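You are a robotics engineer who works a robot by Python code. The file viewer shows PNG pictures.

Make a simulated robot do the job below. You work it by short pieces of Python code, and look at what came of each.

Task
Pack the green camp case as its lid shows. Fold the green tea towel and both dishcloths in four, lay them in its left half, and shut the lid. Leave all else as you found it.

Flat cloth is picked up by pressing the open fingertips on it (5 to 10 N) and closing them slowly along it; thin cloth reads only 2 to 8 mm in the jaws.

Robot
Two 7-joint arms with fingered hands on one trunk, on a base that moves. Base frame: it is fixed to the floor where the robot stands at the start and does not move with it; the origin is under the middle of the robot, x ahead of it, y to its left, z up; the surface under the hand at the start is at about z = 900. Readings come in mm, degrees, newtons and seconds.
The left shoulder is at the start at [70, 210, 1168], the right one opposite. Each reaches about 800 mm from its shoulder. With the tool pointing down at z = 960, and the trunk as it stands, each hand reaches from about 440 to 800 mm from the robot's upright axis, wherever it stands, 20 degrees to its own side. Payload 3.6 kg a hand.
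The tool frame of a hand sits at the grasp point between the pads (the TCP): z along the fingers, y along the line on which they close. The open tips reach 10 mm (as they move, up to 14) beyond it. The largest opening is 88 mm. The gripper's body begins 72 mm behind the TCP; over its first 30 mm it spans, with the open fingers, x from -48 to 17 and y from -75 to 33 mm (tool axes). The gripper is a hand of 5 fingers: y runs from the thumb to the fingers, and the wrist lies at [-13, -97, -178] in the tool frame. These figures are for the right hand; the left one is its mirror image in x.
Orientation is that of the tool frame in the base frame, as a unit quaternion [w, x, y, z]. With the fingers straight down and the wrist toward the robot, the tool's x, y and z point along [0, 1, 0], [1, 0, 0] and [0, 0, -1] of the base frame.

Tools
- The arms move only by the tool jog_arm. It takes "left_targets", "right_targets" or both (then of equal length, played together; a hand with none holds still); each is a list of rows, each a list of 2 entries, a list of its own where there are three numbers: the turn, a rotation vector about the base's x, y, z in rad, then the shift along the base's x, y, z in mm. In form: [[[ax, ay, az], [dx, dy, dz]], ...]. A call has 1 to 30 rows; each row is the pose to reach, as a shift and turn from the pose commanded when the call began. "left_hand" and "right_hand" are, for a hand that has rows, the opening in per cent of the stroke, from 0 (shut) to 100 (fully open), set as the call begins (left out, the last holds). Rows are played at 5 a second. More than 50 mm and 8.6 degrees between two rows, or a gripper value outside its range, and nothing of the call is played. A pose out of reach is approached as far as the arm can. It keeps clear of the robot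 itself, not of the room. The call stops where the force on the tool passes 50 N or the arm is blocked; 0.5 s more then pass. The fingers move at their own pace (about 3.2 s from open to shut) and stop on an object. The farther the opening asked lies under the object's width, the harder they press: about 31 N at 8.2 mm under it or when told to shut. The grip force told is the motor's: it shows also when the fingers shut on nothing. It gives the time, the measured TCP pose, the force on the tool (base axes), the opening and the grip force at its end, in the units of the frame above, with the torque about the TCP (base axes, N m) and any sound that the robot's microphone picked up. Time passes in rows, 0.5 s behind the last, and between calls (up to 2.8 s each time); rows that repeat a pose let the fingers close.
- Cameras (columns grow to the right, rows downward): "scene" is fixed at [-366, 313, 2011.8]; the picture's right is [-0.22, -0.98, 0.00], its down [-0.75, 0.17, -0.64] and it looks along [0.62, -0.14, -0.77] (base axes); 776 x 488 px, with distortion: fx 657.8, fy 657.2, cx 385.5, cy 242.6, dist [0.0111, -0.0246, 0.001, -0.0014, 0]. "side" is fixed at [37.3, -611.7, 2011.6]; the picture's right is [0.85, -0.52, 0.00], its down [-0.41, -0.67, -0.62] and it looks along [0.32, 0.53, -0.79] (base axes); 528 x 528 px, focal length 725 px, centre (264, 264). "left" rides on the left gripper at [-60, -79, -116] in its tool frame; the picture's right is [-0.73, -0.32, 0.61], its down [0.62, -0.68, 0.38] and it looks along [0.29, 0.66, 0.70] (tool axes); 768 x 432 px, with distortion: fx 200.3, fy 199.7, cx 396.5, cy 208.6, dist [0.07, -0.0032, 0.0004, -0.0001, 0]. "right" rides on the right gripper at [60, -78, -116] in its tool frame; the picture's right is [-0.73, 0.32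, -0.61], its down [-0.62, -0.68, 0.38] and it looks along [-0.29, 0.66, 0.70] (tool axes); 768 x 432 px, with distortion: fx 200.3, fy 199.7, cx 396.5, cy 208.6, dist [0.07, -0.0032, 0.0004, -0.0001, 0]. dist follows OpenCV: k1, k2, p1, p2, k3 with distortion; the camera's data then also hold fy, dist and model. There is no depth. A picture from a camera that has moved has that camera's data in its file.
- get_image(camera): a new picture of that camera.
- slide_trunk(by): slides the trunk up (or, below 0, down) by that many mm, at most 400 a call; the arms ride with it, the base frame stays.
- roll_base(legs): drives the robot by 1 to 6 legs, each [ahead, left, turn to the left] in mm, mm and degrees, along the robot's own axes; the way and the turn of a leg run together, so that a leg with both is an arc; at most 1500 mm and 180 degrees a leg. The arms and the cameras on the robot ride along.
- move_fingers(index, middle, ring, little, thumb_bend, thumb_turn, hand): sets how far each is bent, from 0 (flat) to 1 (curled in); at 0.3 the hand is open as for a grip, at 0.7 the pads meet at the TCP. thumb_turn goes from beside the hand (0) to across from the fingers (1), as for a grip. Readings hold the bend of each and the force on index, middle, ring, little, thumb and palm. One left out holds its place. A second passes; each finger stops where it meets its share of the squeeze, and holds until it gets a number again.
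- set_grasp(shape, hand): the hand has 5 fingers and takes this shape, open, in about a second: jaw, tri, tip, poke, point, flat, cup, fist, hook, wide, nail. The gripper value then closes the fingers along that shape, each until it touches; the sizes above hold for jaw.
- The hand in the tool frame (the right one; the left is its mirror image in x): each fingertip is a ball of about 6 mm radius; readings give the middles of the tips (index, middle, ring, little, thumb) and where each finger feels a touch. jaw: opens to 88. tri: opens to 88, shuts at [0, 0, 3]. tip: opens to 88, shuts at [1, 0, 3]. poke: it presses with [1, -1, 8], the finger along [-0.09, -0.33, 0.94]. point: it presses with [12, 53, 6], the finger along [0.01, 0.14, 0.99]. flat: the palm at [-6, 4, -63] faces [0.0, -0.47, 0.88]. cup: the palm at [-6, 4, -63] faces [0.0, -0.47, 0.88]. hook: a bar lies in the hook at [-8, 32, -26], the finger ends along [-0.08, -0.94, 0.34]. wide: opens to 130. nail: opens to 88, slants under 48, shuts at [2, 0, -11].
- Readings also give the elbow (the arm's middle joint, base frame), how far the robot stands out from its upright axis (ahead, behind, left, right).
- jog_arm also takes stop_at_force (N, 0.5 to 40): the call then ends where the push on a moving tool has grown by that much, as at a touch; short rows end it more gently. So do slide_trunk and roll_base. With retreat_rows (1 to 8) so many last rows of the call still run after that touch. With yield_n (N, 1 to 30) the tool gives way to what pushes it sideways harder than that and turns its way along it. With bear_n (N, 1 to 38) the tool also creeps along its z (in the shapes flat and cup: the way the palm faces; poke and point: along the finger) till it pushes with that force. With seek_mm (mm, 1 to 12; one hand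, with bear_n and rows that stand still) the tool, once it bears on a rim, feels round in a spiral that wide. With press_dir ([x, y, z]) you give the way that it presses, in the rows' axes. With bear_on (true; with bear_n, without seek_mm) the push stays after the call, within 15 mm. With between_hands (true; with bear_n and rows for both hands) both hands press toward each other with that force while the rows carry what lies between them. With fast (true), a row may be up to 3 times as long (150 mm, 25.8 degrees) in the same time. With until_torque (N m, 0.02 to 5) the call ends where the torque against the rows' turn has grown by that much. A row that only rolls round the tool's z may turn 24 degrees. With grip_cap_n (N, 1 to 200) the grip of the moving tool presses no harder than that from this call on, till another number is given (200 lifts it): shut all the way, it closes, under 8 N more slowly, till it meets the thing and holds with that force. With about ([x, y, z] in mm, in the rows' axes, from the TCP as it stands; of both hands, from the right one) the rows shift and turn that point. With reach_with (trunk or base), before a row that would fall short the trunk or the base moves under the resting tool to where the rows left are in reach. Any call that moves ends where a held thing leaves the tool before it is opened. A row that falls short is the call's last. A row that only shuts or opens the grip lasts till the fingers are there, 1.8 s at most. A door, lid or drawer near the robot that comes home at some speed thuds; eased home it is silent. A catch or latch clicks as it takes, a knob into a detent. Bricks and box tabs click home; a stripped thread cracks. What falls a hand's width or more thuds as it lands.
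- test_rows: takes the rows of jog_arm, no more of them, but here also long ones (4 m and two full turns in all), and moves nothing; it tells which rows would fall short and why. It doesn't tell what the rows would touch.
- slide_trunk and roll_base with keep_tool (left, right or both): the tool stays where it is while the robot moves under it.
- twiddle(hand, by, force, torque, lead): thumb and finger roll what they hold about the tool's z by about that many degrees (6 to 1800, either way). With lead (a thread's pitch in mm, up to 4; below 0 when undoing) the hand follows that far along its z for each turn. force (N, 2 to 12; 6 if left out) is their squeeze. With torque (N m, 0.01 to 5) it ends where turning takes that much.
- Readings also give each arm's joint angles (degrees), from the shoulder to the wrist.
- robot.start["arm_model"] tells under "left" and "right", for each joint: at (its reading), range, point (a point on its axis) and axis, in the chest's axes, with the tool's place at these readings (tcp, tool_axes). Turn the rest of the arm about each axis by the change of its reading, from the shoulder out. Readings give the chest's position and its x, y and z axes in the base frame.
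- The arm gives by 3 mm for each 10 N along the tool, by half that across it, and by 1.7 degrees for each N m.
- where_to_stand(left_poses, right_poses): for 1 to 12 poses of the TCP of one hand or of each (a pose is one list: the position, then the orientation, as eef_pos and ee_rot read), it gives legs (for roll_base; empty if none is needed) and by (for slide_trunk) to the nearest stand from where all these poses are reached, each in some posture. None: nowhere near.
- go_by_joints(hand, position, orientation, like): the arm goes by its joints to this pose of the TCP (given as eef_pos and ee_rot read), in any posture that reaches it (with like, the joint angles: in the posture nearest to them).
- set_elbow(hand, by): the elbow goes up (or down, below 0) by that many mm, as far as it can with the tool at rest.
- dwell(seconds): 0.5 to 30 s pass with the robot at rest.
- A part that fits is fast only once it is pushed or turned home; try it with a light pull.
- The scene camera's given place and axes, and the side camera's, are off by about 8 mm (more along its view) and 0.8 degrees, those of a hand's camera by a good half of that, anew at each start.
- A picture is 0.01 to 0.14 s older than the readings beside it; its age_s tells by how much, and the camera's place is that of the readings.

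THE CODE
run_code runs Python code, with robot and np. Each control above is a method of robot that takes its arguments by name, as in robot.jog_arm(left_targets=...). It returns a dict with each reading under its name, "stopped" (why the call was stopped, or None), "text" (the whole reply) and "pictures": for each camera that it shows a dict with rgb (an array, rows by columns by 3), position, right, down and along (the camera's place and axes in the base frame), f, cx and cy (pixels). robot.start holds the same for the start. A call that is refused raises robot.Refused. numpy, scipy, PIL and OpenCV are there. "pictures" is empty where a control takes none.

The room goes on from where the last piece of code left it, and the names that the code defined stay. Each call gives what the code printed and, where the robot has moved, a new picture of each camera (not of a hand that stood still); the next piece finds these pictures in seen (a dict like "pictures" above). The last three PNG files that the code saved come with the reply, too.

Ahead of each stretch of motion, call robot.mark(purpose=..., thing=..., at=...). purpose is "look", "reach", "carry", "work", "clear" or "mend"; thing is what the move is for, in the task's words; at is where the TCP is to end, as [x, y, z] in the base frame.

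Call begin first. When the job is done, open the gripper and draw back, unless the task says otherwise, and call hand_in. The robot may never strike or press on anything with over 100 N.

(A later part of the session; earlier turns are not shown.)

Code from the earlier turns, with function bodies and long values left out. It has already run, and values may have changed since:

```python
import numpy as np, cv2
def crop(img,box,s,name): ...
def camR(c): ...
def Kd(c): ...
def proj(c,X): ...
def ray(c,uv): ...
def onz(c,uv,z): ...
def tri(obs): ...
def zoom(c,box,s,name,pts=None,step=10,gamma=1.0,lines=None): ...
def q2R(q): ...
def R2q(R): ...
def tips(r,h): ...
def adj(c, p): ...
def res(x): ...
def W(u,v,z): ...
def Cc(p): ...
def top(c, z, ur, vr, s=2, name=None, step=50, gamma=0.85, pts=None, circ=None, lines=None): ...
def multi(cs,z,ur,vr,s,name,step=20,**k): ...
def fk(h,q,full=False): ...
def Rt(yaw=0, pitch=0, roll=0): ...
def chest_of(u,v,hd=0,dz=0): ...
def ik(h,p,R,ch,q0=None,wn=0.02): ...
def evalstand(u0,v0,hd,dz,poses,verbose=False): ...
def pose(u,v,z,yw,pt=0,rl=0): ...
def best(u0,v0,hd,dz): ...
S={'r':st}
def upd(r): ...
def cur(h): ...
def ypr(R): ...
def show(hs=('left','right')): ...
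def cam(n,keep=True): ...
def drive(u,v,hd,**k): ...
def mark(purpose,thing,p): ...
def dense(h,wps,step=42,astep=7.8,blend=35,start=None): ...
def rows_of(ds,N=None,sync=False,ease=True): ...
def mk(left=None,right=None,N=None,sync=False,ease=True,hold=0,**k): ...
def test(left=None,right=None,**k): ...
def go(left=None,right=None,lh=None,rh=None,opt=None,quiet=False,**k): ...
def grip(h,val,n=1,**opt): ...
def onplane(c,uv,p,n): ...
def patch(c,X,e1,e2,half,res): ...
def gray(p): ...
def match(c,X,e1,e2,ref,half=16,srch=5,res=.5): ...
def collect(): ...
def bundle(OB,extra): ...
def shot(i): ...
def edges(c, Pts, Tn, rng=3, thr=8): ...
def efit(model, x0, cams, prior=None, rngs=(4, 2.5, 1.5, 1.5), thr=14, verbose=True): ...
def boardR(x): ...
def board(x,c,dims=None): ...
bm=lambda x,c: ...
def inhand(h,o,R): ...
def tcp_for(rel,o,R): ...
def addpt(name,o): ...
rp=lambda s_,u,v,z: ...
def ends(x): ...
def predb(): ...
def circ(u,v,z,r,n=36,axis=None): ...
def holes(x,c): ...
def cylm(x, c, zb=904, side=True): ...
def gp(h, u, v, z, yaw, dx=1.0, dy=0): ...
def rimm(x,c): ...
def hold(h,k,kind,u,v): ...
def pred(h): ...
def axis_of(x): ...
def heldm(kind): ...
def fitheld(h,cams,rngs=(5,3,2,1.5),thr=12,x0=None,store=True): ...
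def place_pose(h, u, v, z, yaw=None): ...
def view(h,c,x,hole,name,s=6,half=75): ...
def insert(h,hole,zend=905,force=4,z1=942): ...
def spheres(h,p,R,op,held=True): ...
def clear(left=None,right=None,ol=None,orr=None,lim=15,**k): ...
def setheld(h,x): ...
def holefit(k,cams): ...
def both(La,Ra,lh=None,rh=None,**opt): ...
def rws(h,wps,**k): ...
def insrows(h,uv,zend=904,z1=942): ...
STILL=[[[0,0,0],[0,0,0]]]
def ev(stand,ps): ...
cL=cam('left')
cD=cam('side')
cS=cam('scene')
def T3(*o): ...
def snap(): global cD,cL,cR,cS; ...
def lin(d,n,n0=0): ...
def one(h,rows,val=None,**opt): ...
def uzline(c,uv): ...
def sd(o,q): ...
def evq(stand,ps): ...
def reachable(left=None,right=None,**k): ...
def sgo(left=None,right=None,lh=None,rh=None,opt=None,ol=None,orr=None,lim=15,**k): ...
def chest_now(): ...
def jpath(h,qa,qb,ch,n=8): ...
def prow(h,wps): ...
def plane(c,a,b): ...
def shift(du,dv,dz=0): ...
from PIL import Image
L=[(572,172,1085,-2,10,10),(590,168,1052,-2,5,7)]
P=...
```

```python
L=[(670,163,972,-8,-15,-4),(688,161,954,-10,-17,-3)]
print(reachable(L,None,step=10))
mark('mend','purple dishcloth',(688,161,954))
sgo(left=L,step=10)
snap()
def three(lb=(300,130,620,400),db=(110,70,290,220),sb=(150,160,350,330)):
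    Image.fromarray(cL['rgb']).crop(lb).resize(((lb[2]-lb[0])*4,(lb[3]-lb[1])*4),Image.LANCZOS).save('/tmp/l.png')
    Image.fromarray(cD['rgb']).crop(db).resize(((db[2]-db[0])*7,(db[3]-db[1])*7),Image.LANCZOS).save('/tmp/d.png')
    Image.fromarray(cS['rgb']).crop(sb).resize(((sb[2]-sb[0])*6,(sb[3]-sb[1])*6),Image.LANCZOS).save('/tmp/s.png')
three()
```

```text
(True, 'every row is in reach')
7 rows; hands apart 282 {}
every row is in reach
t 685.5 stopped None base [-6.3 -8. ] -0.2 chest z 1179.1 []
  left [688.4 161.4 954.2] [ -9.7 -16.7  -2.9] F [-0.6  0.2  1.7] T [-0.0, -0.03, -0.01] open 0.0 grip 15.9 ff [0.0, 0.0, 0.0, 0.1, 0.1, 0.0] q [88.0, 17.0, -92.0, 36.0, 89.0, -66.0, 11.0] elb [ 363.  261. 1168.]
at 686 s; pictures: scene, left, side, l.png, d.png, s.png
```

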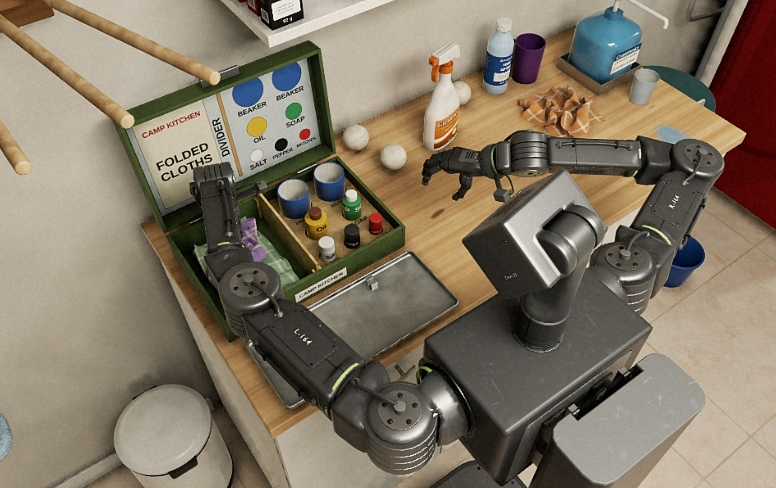

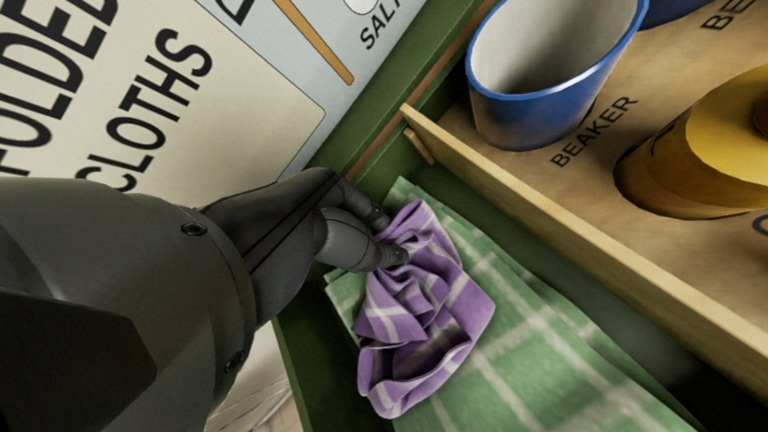

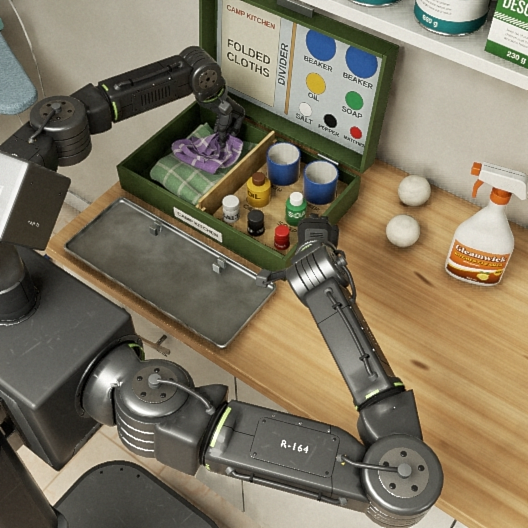

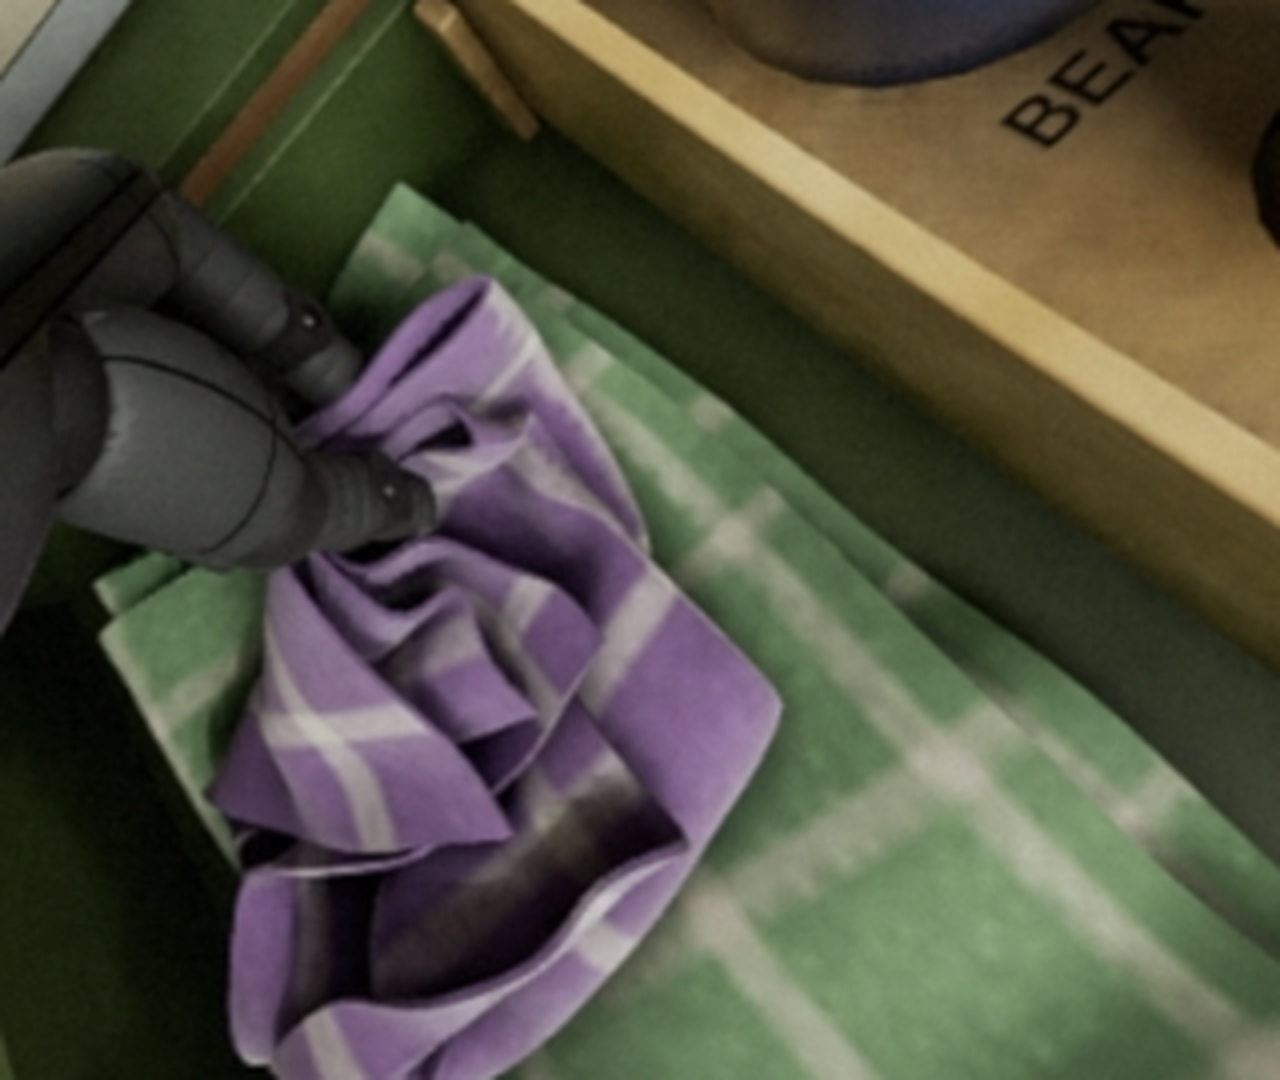

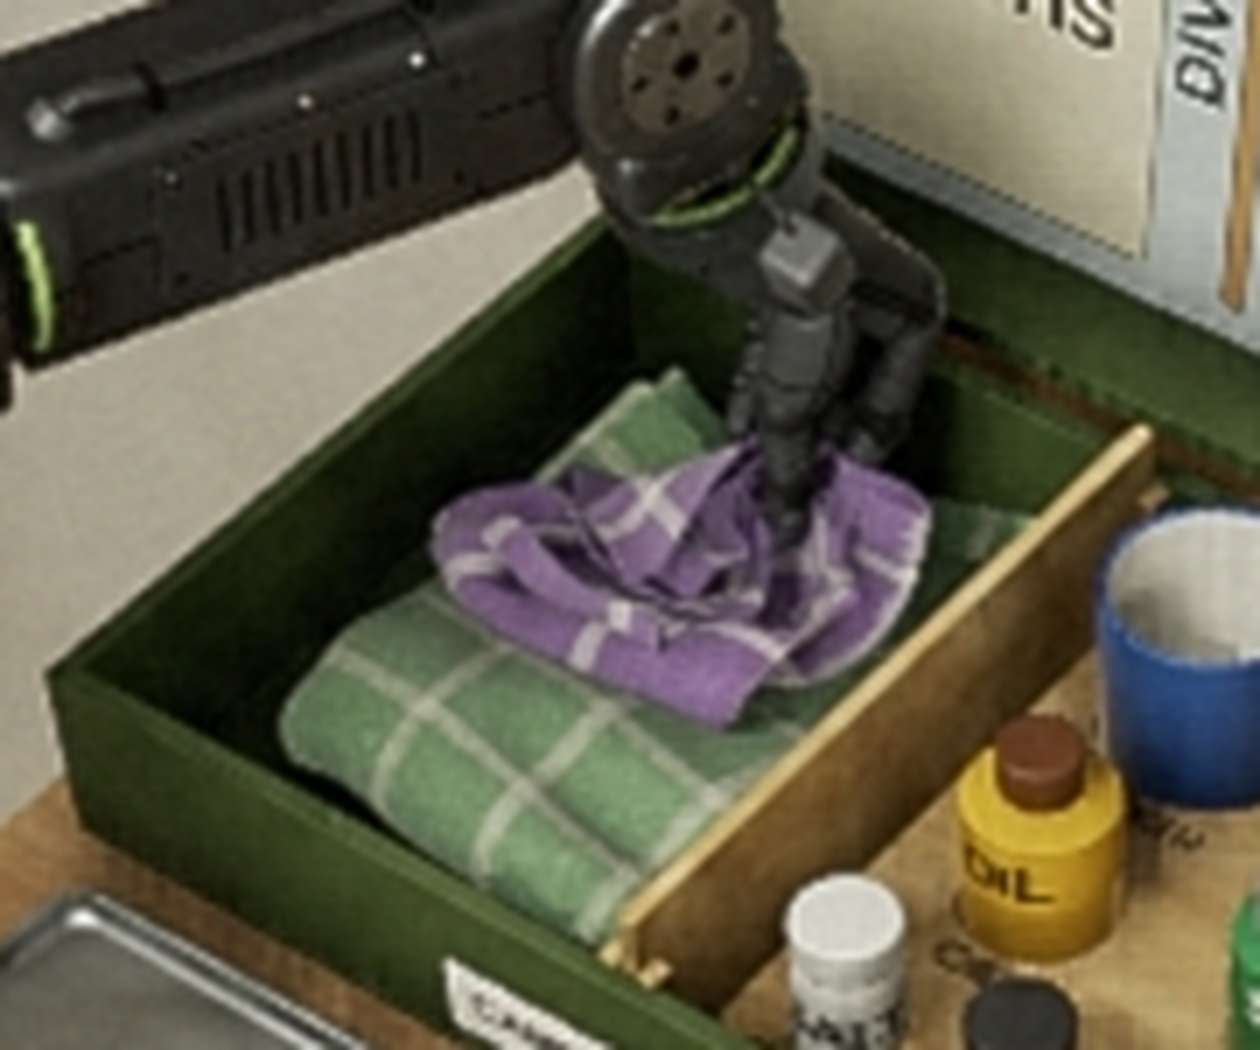

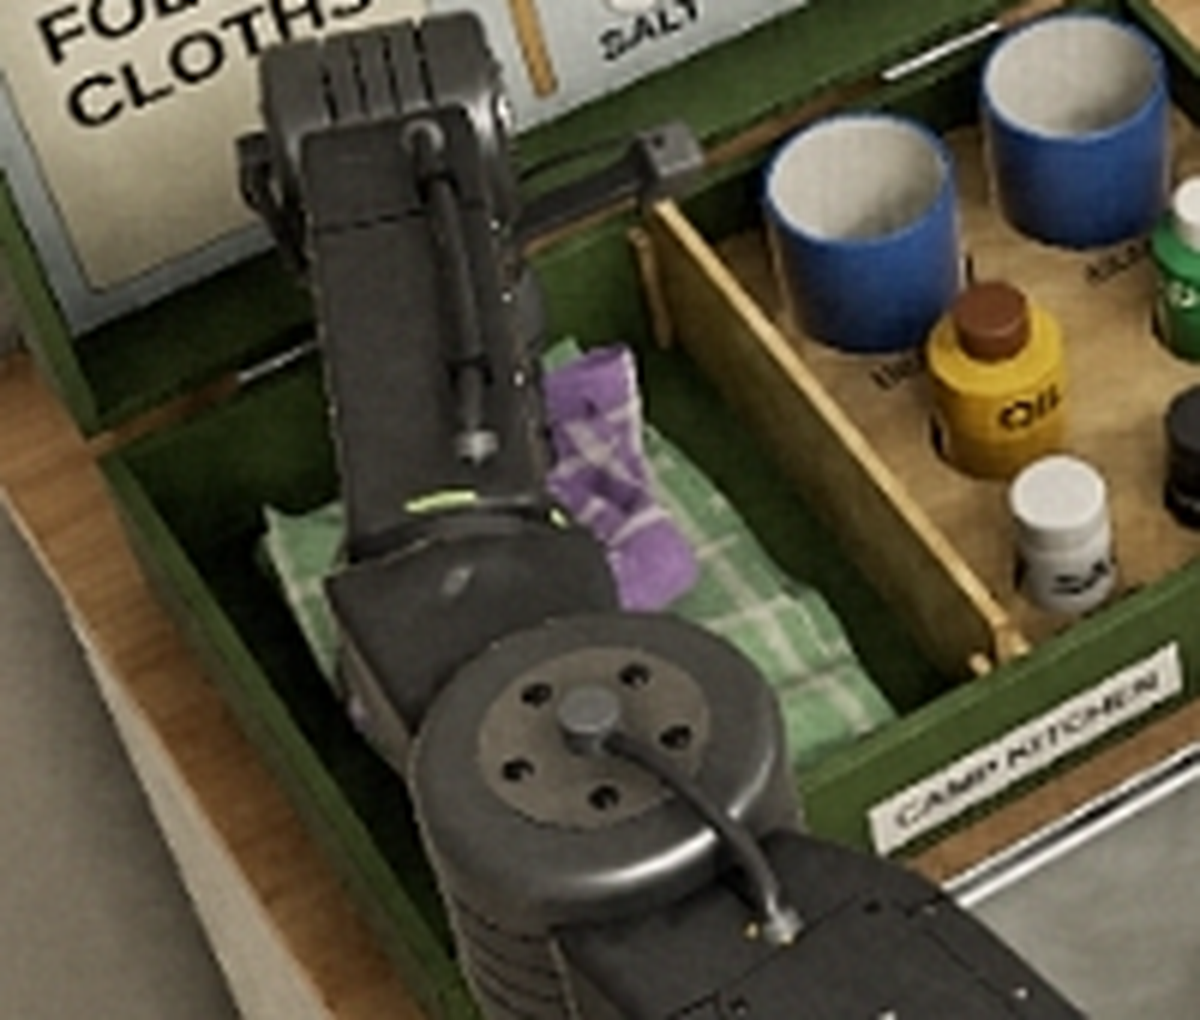

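```python
show()
mark('mend','purple dishcloth',(692,168,963))
r=one('left',STILL*2+[shift(1,2,2),shift(2,4,5),shift(3,6,8),shift(4,7,10)],val=18)
snap()
three()
```

```text
t 685.5 stopped None base [-6.3 -8. ] -0.2 chest z 1179.1 []
  left [688.4 161.4 954.2] [ -9.7 -16.7  -2.9] F [-0.6  0.2  1.7] T [-0.0, -0.03, -0.01] open 0.0 grip 15.9 ff [0.0, 0.0, 0.0, 0.1, 0.1, 0.0] q [88.0, 17.0, -92.0, 36.0, 89.0, -66.0, 11.0] elb [ 363.  261. 1168.]
  right [ 458.4 -189.7 1071.5] [32.3 20.8  0.1] F [-0.6  0.   0.4] T [-0.02, -0.05, -0.09] open 53.4 grip 0.0 ff [0.1, 0.0, 0.0, 0.1, 0.0, 0.0] q [81.0, 76.0, -74.0, 135.0, 62.0, -46.0, 38.0] elb [ 155. -512. 1171.]
t 687.7 stopped None base [-6.3 -8. ] -0.2 chest z 1179.1 []
  left [692.4 167.8 964.3] [ -9.7 -16.7  -2.9] F [-0.4  0.2  1.3] T [-0.0, -0.03, -0.02] open 16.0 grip 0.1 ff [0.0, 0.1, 0.0, 0.0, 0.1, 0.0] q [89.0, 16.0, -91.0, 33.0, 90.0, -68.0, 9.0] elb [ 364.  255. 1172.]
  right [ 458.4 -189.7 1071.5] [32.3 20.8  0.1] F [-1.2  0.3  0.2] T [-0.01, -0.1, -0.13] open 53.4 grip 0.1 ff [0.0, 0.0, 0.0, 0.0, 0.0, 0.0] q [81.0, 76.0, -74.0, 135.0, 62.0, -46.0, 38.0] elb [ 155. -512. 1171.]
at 688 s; pictures: scene, left, side, l.png, d.png, s.png
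```

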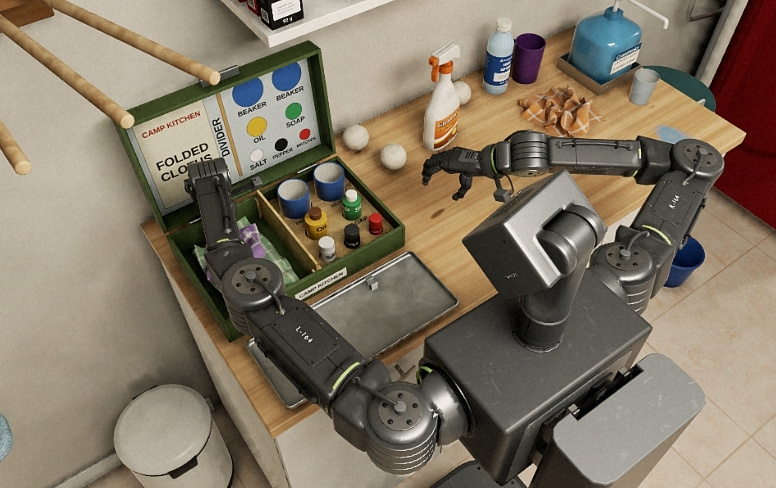

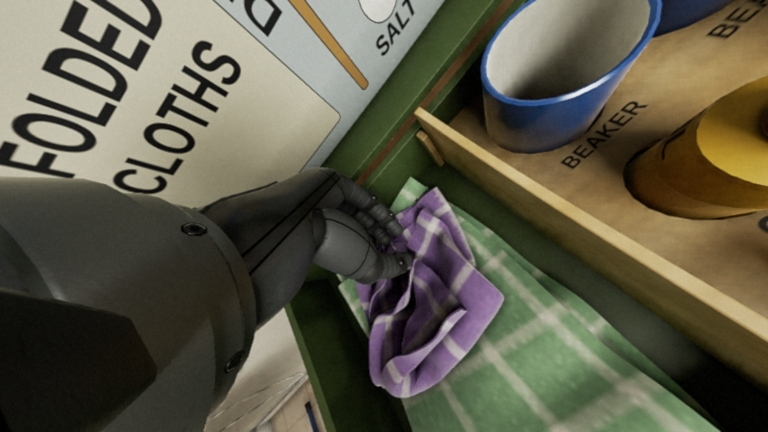

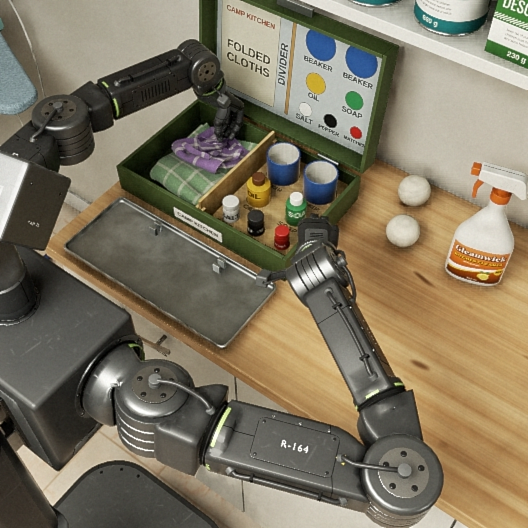

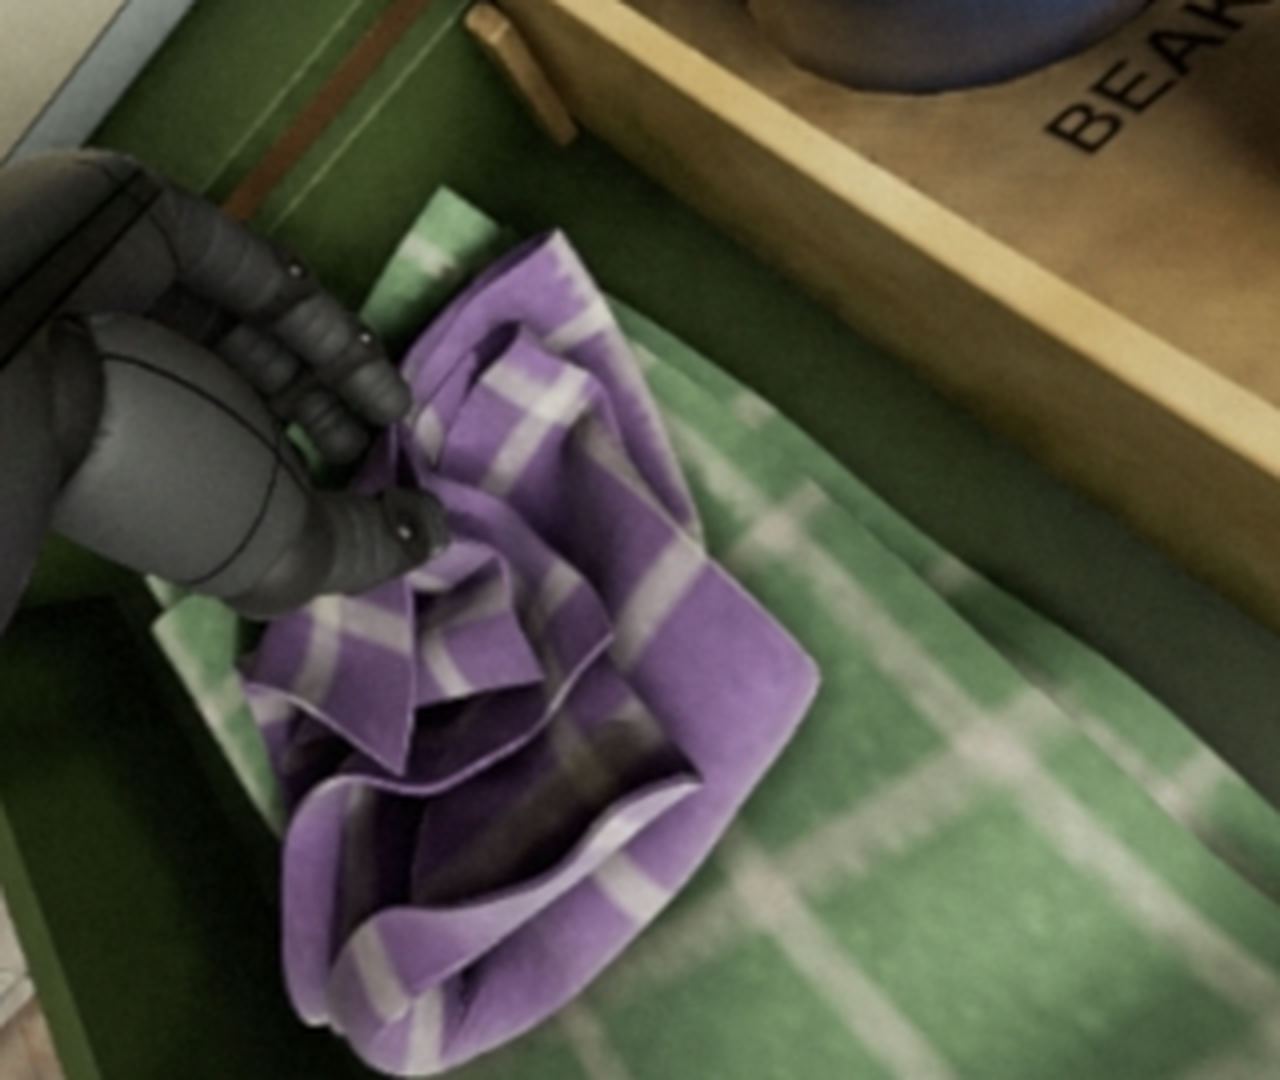

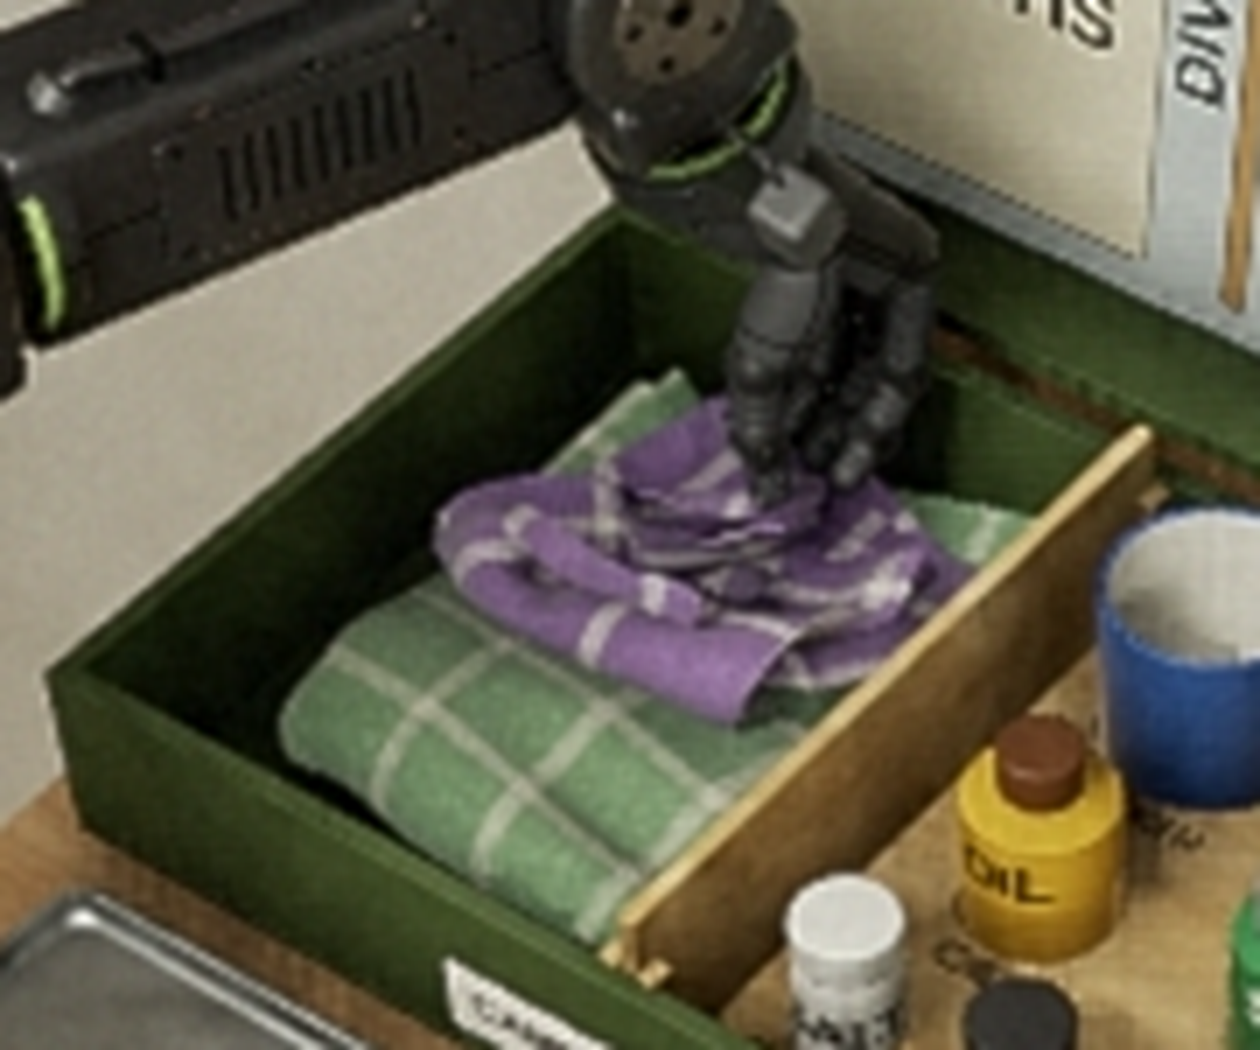

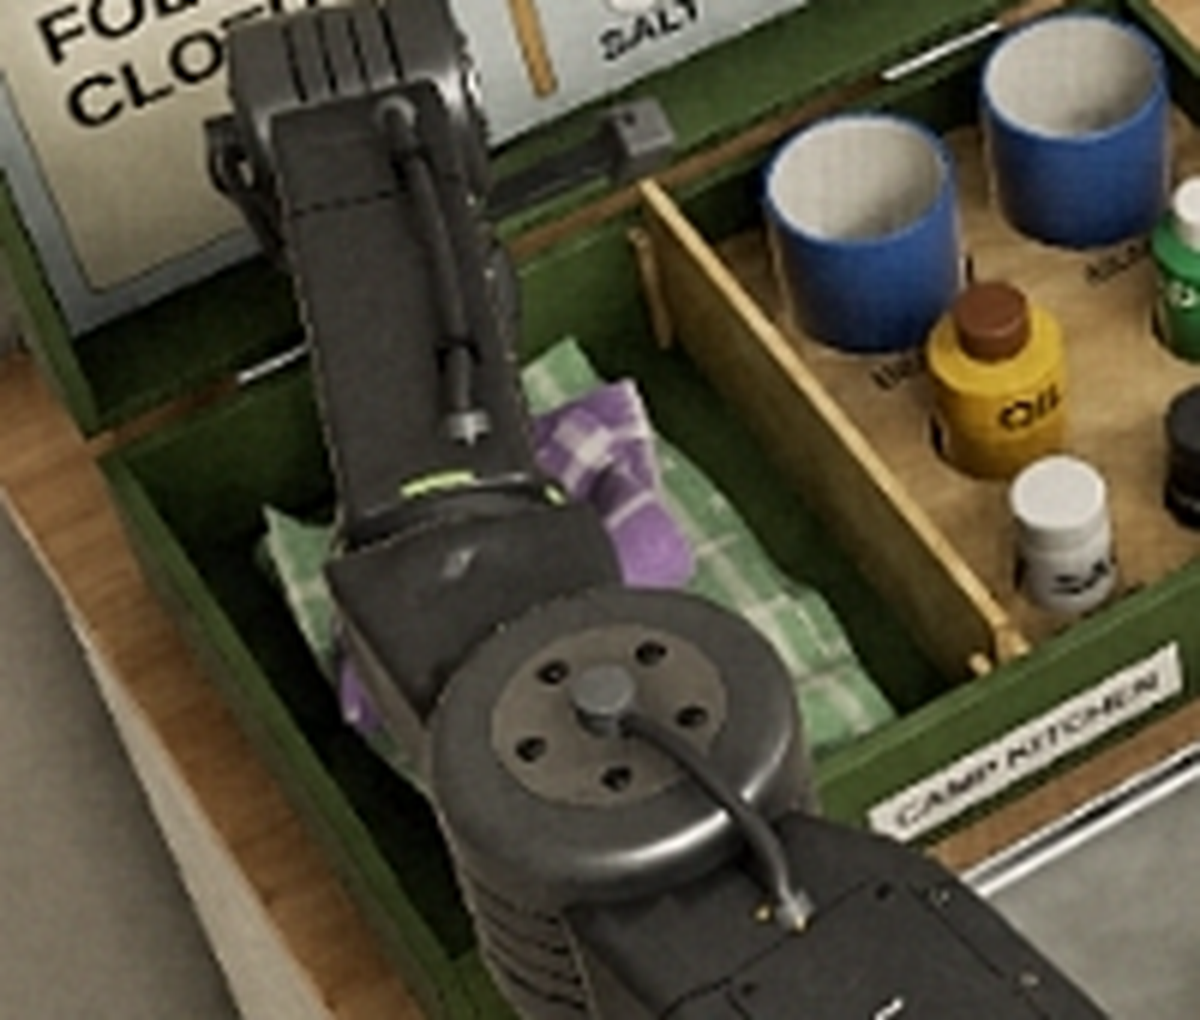

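```python
zoom(cD,(165,115,255,180),13,'/tmp/d.png',step=5)
zoom(cL,(345,230,510,400),7,'/tmp/l.png',step=10)
def epi(c1,uv,c2,zs):
    out=[]
    for z in zs:
        p=onz(c1,[uv],z)
        out.append((z,p))
    return out
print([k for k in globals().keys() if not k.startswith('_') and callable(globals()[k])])
```

```text
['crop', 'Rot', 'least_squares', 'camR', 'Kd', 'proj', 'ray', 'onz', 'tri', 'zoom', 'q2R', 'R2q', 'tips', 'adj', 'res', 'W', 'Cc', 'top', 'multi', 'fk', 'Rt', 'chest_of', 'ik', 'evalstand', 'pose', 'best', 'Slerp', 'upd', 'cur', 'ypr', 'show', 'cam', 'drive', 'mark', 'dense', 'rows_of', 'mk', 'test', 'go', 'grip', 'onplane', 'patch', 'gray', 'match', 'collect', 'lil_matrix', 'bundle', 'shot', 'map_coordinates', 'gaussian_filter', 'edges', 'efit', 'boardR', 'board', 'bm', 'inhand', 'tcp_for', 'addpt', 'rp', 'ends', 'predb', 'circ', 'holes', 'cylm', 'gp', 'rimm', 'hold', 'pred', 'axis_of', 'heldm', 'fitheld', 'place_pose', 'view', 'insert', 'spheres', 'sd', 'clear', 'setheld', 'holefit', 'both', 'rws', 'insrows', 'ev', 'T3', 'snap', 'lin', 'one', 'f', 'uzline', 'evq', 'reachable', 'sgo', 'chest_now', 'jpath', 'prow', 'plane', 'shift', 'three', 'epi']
at 688 s; pictures: d.png, l.png
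```

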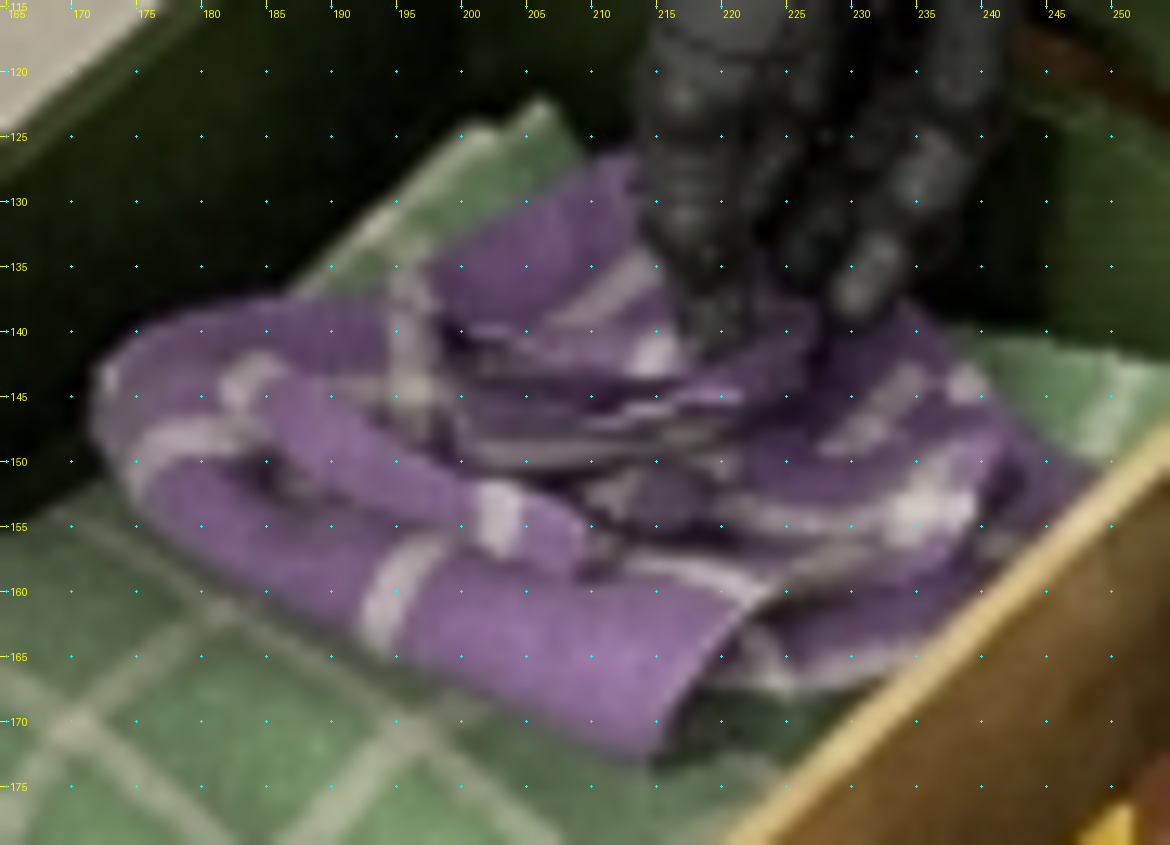

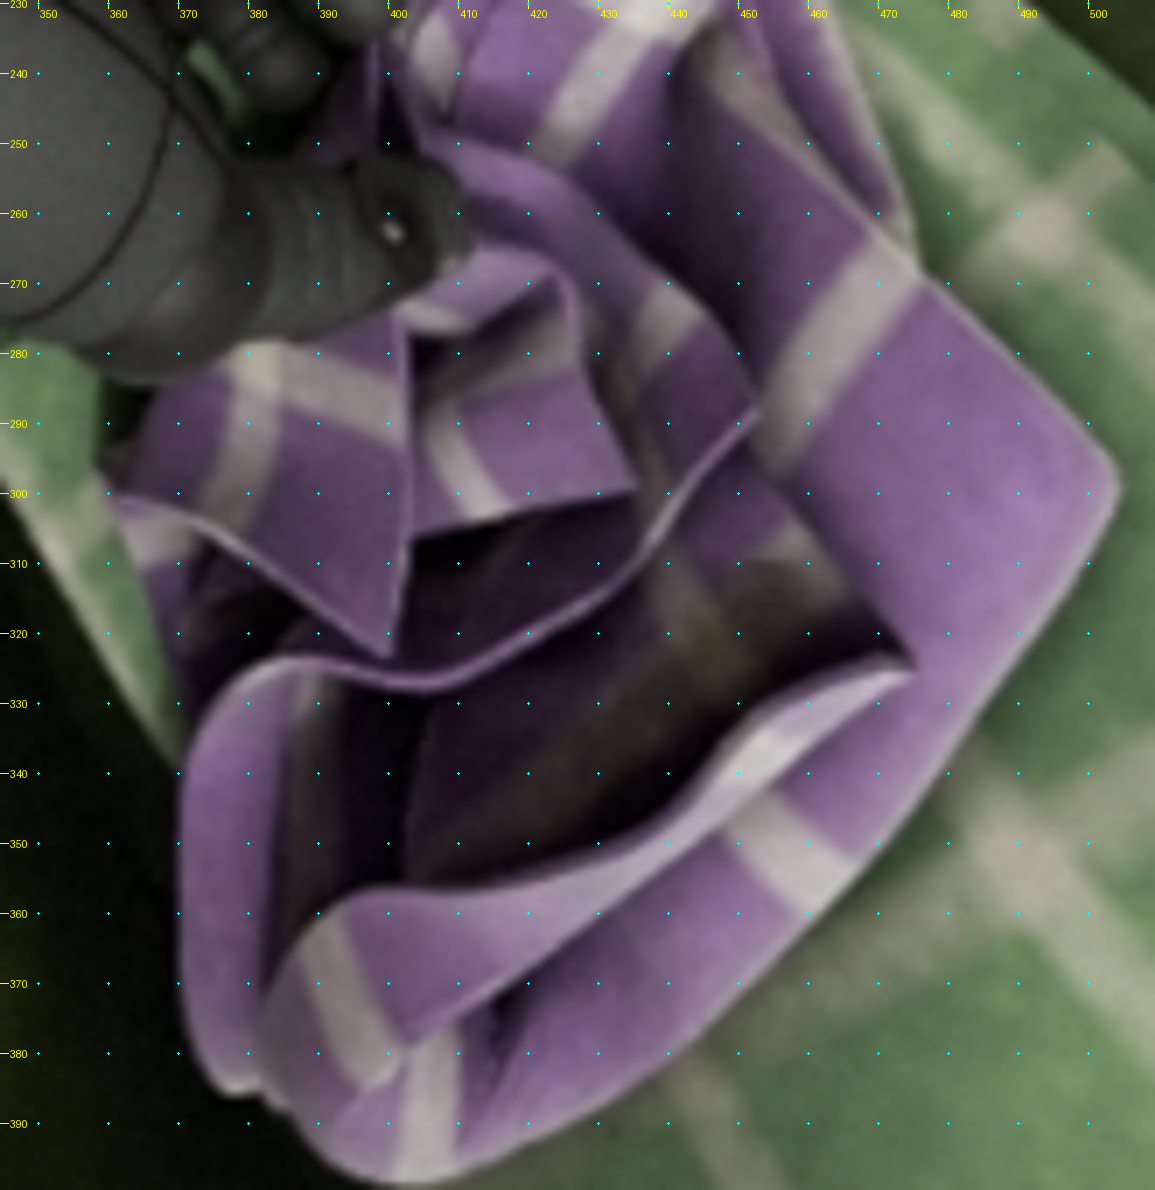

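```python
for k,a,b in [('L1',(399.5,323),(201,140)),('L2',(435.5,299),(212,147)),('L3',(452.5,288),(221,145)),('L3b',(452.5,288),(220,151)),('L4',(475,325),(209,158)),('BR',(504,299),(214.5,173)),('L4stripe',(452,337),(203,154)),('L4s2',(394,368),(184,144))]:
    print(k,end=' '); T3((cL,a),(cD,b))
# epipolar lines
for k,a in [('L1',(399.5,323)),('L2',(435.5,299)),('L3',(452.5,288)),('L4',(475,325))]:
    for z in (935,945,955,965,975):
        p=onz(cL,[a],z)[0]
        print(k,z,np.round(p,0), np.round(proj(cD,np.array([p])),1))
    break
```

```text
L1 [647.7 196.6 971.7] [1.5, 0.4]
L2 [643.7 165.2 972.1] [2.7, 0.8]
L3 [642.7 144.1 990.5] [9.8, 2.5]
L3b [643.6 149.  970.7] [8.9, 2.6]
L4 [620.3 156.9 964.5] [5.6, 1.5]
BR [616.3 139.3 933.4] [1.6, 0.5]
L4stripe [622.8 173.8 964.5] [4.4, 1.2]
L4s2 [630.6 229.6 955.2] [0.5, 0.1]
L1 935 [517. 452. 935.] [[194.6 147.7]]
L1 945 [518. 447. 945.] [[196.1 145.5]]
L1 955 [519. 441. 955.] [[197.6 143.3]]
L1 965 [521. 435. 965.] [[199.2 141.1]]
L1 975 [522. 429. 975.] [[200.7 138.8]]
at 688 s; pictures: none, as the robot has not moved
```

```python
mark('mend','purple dishcloth',(622,168,990))
sgo(left=[(684,168,992,-9,-12,-2),(650,168,1002,-6,-4,0),(622,168,992,-4,2,0)],lh=32,step=18)
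snap()
zoom(cD,(165,115,255,180),13,'/tmp/d.png',step=5)
zoom(cL,(345,190,510,360),7,'/tmp/l.png',step=10)
zoom(cS,(200,200,300,290),11,'/tmp/s.png',step=5)
print(Cc(tips(S['r'],'left')))
```

```text
7 rows; hands apart 256 {}
every row is in reach
t 690.5 stopped None base [-6.3 -8. ] -0.2 chest z 1178.8 []
  left [621.  168.7 992.5] [-4.2  1.9 -0.1] F [ 0.4 -0.4  1. ] T [0.09, 0.11, 0.03] open 27.3 grip 0.2 ff [0.0, 0.0, 0.0, 0.0, 0.1, 0.0] q [96.0, 43.0, -101.0, 92.0, 63.0, -57.0, 56.0] elb [ 305.  389. 1201.]
[[ 640.7  162.8  990. ]
 [ 642.4  177.1  990. ]
 [ 643.4  190.2  993.3]
 [ 645.2  202.8 1003.4]
 [ 601.1  170.2  990. ]]
at 691 s; pictures: scene, left, side, d.png, l.png, s.png
```

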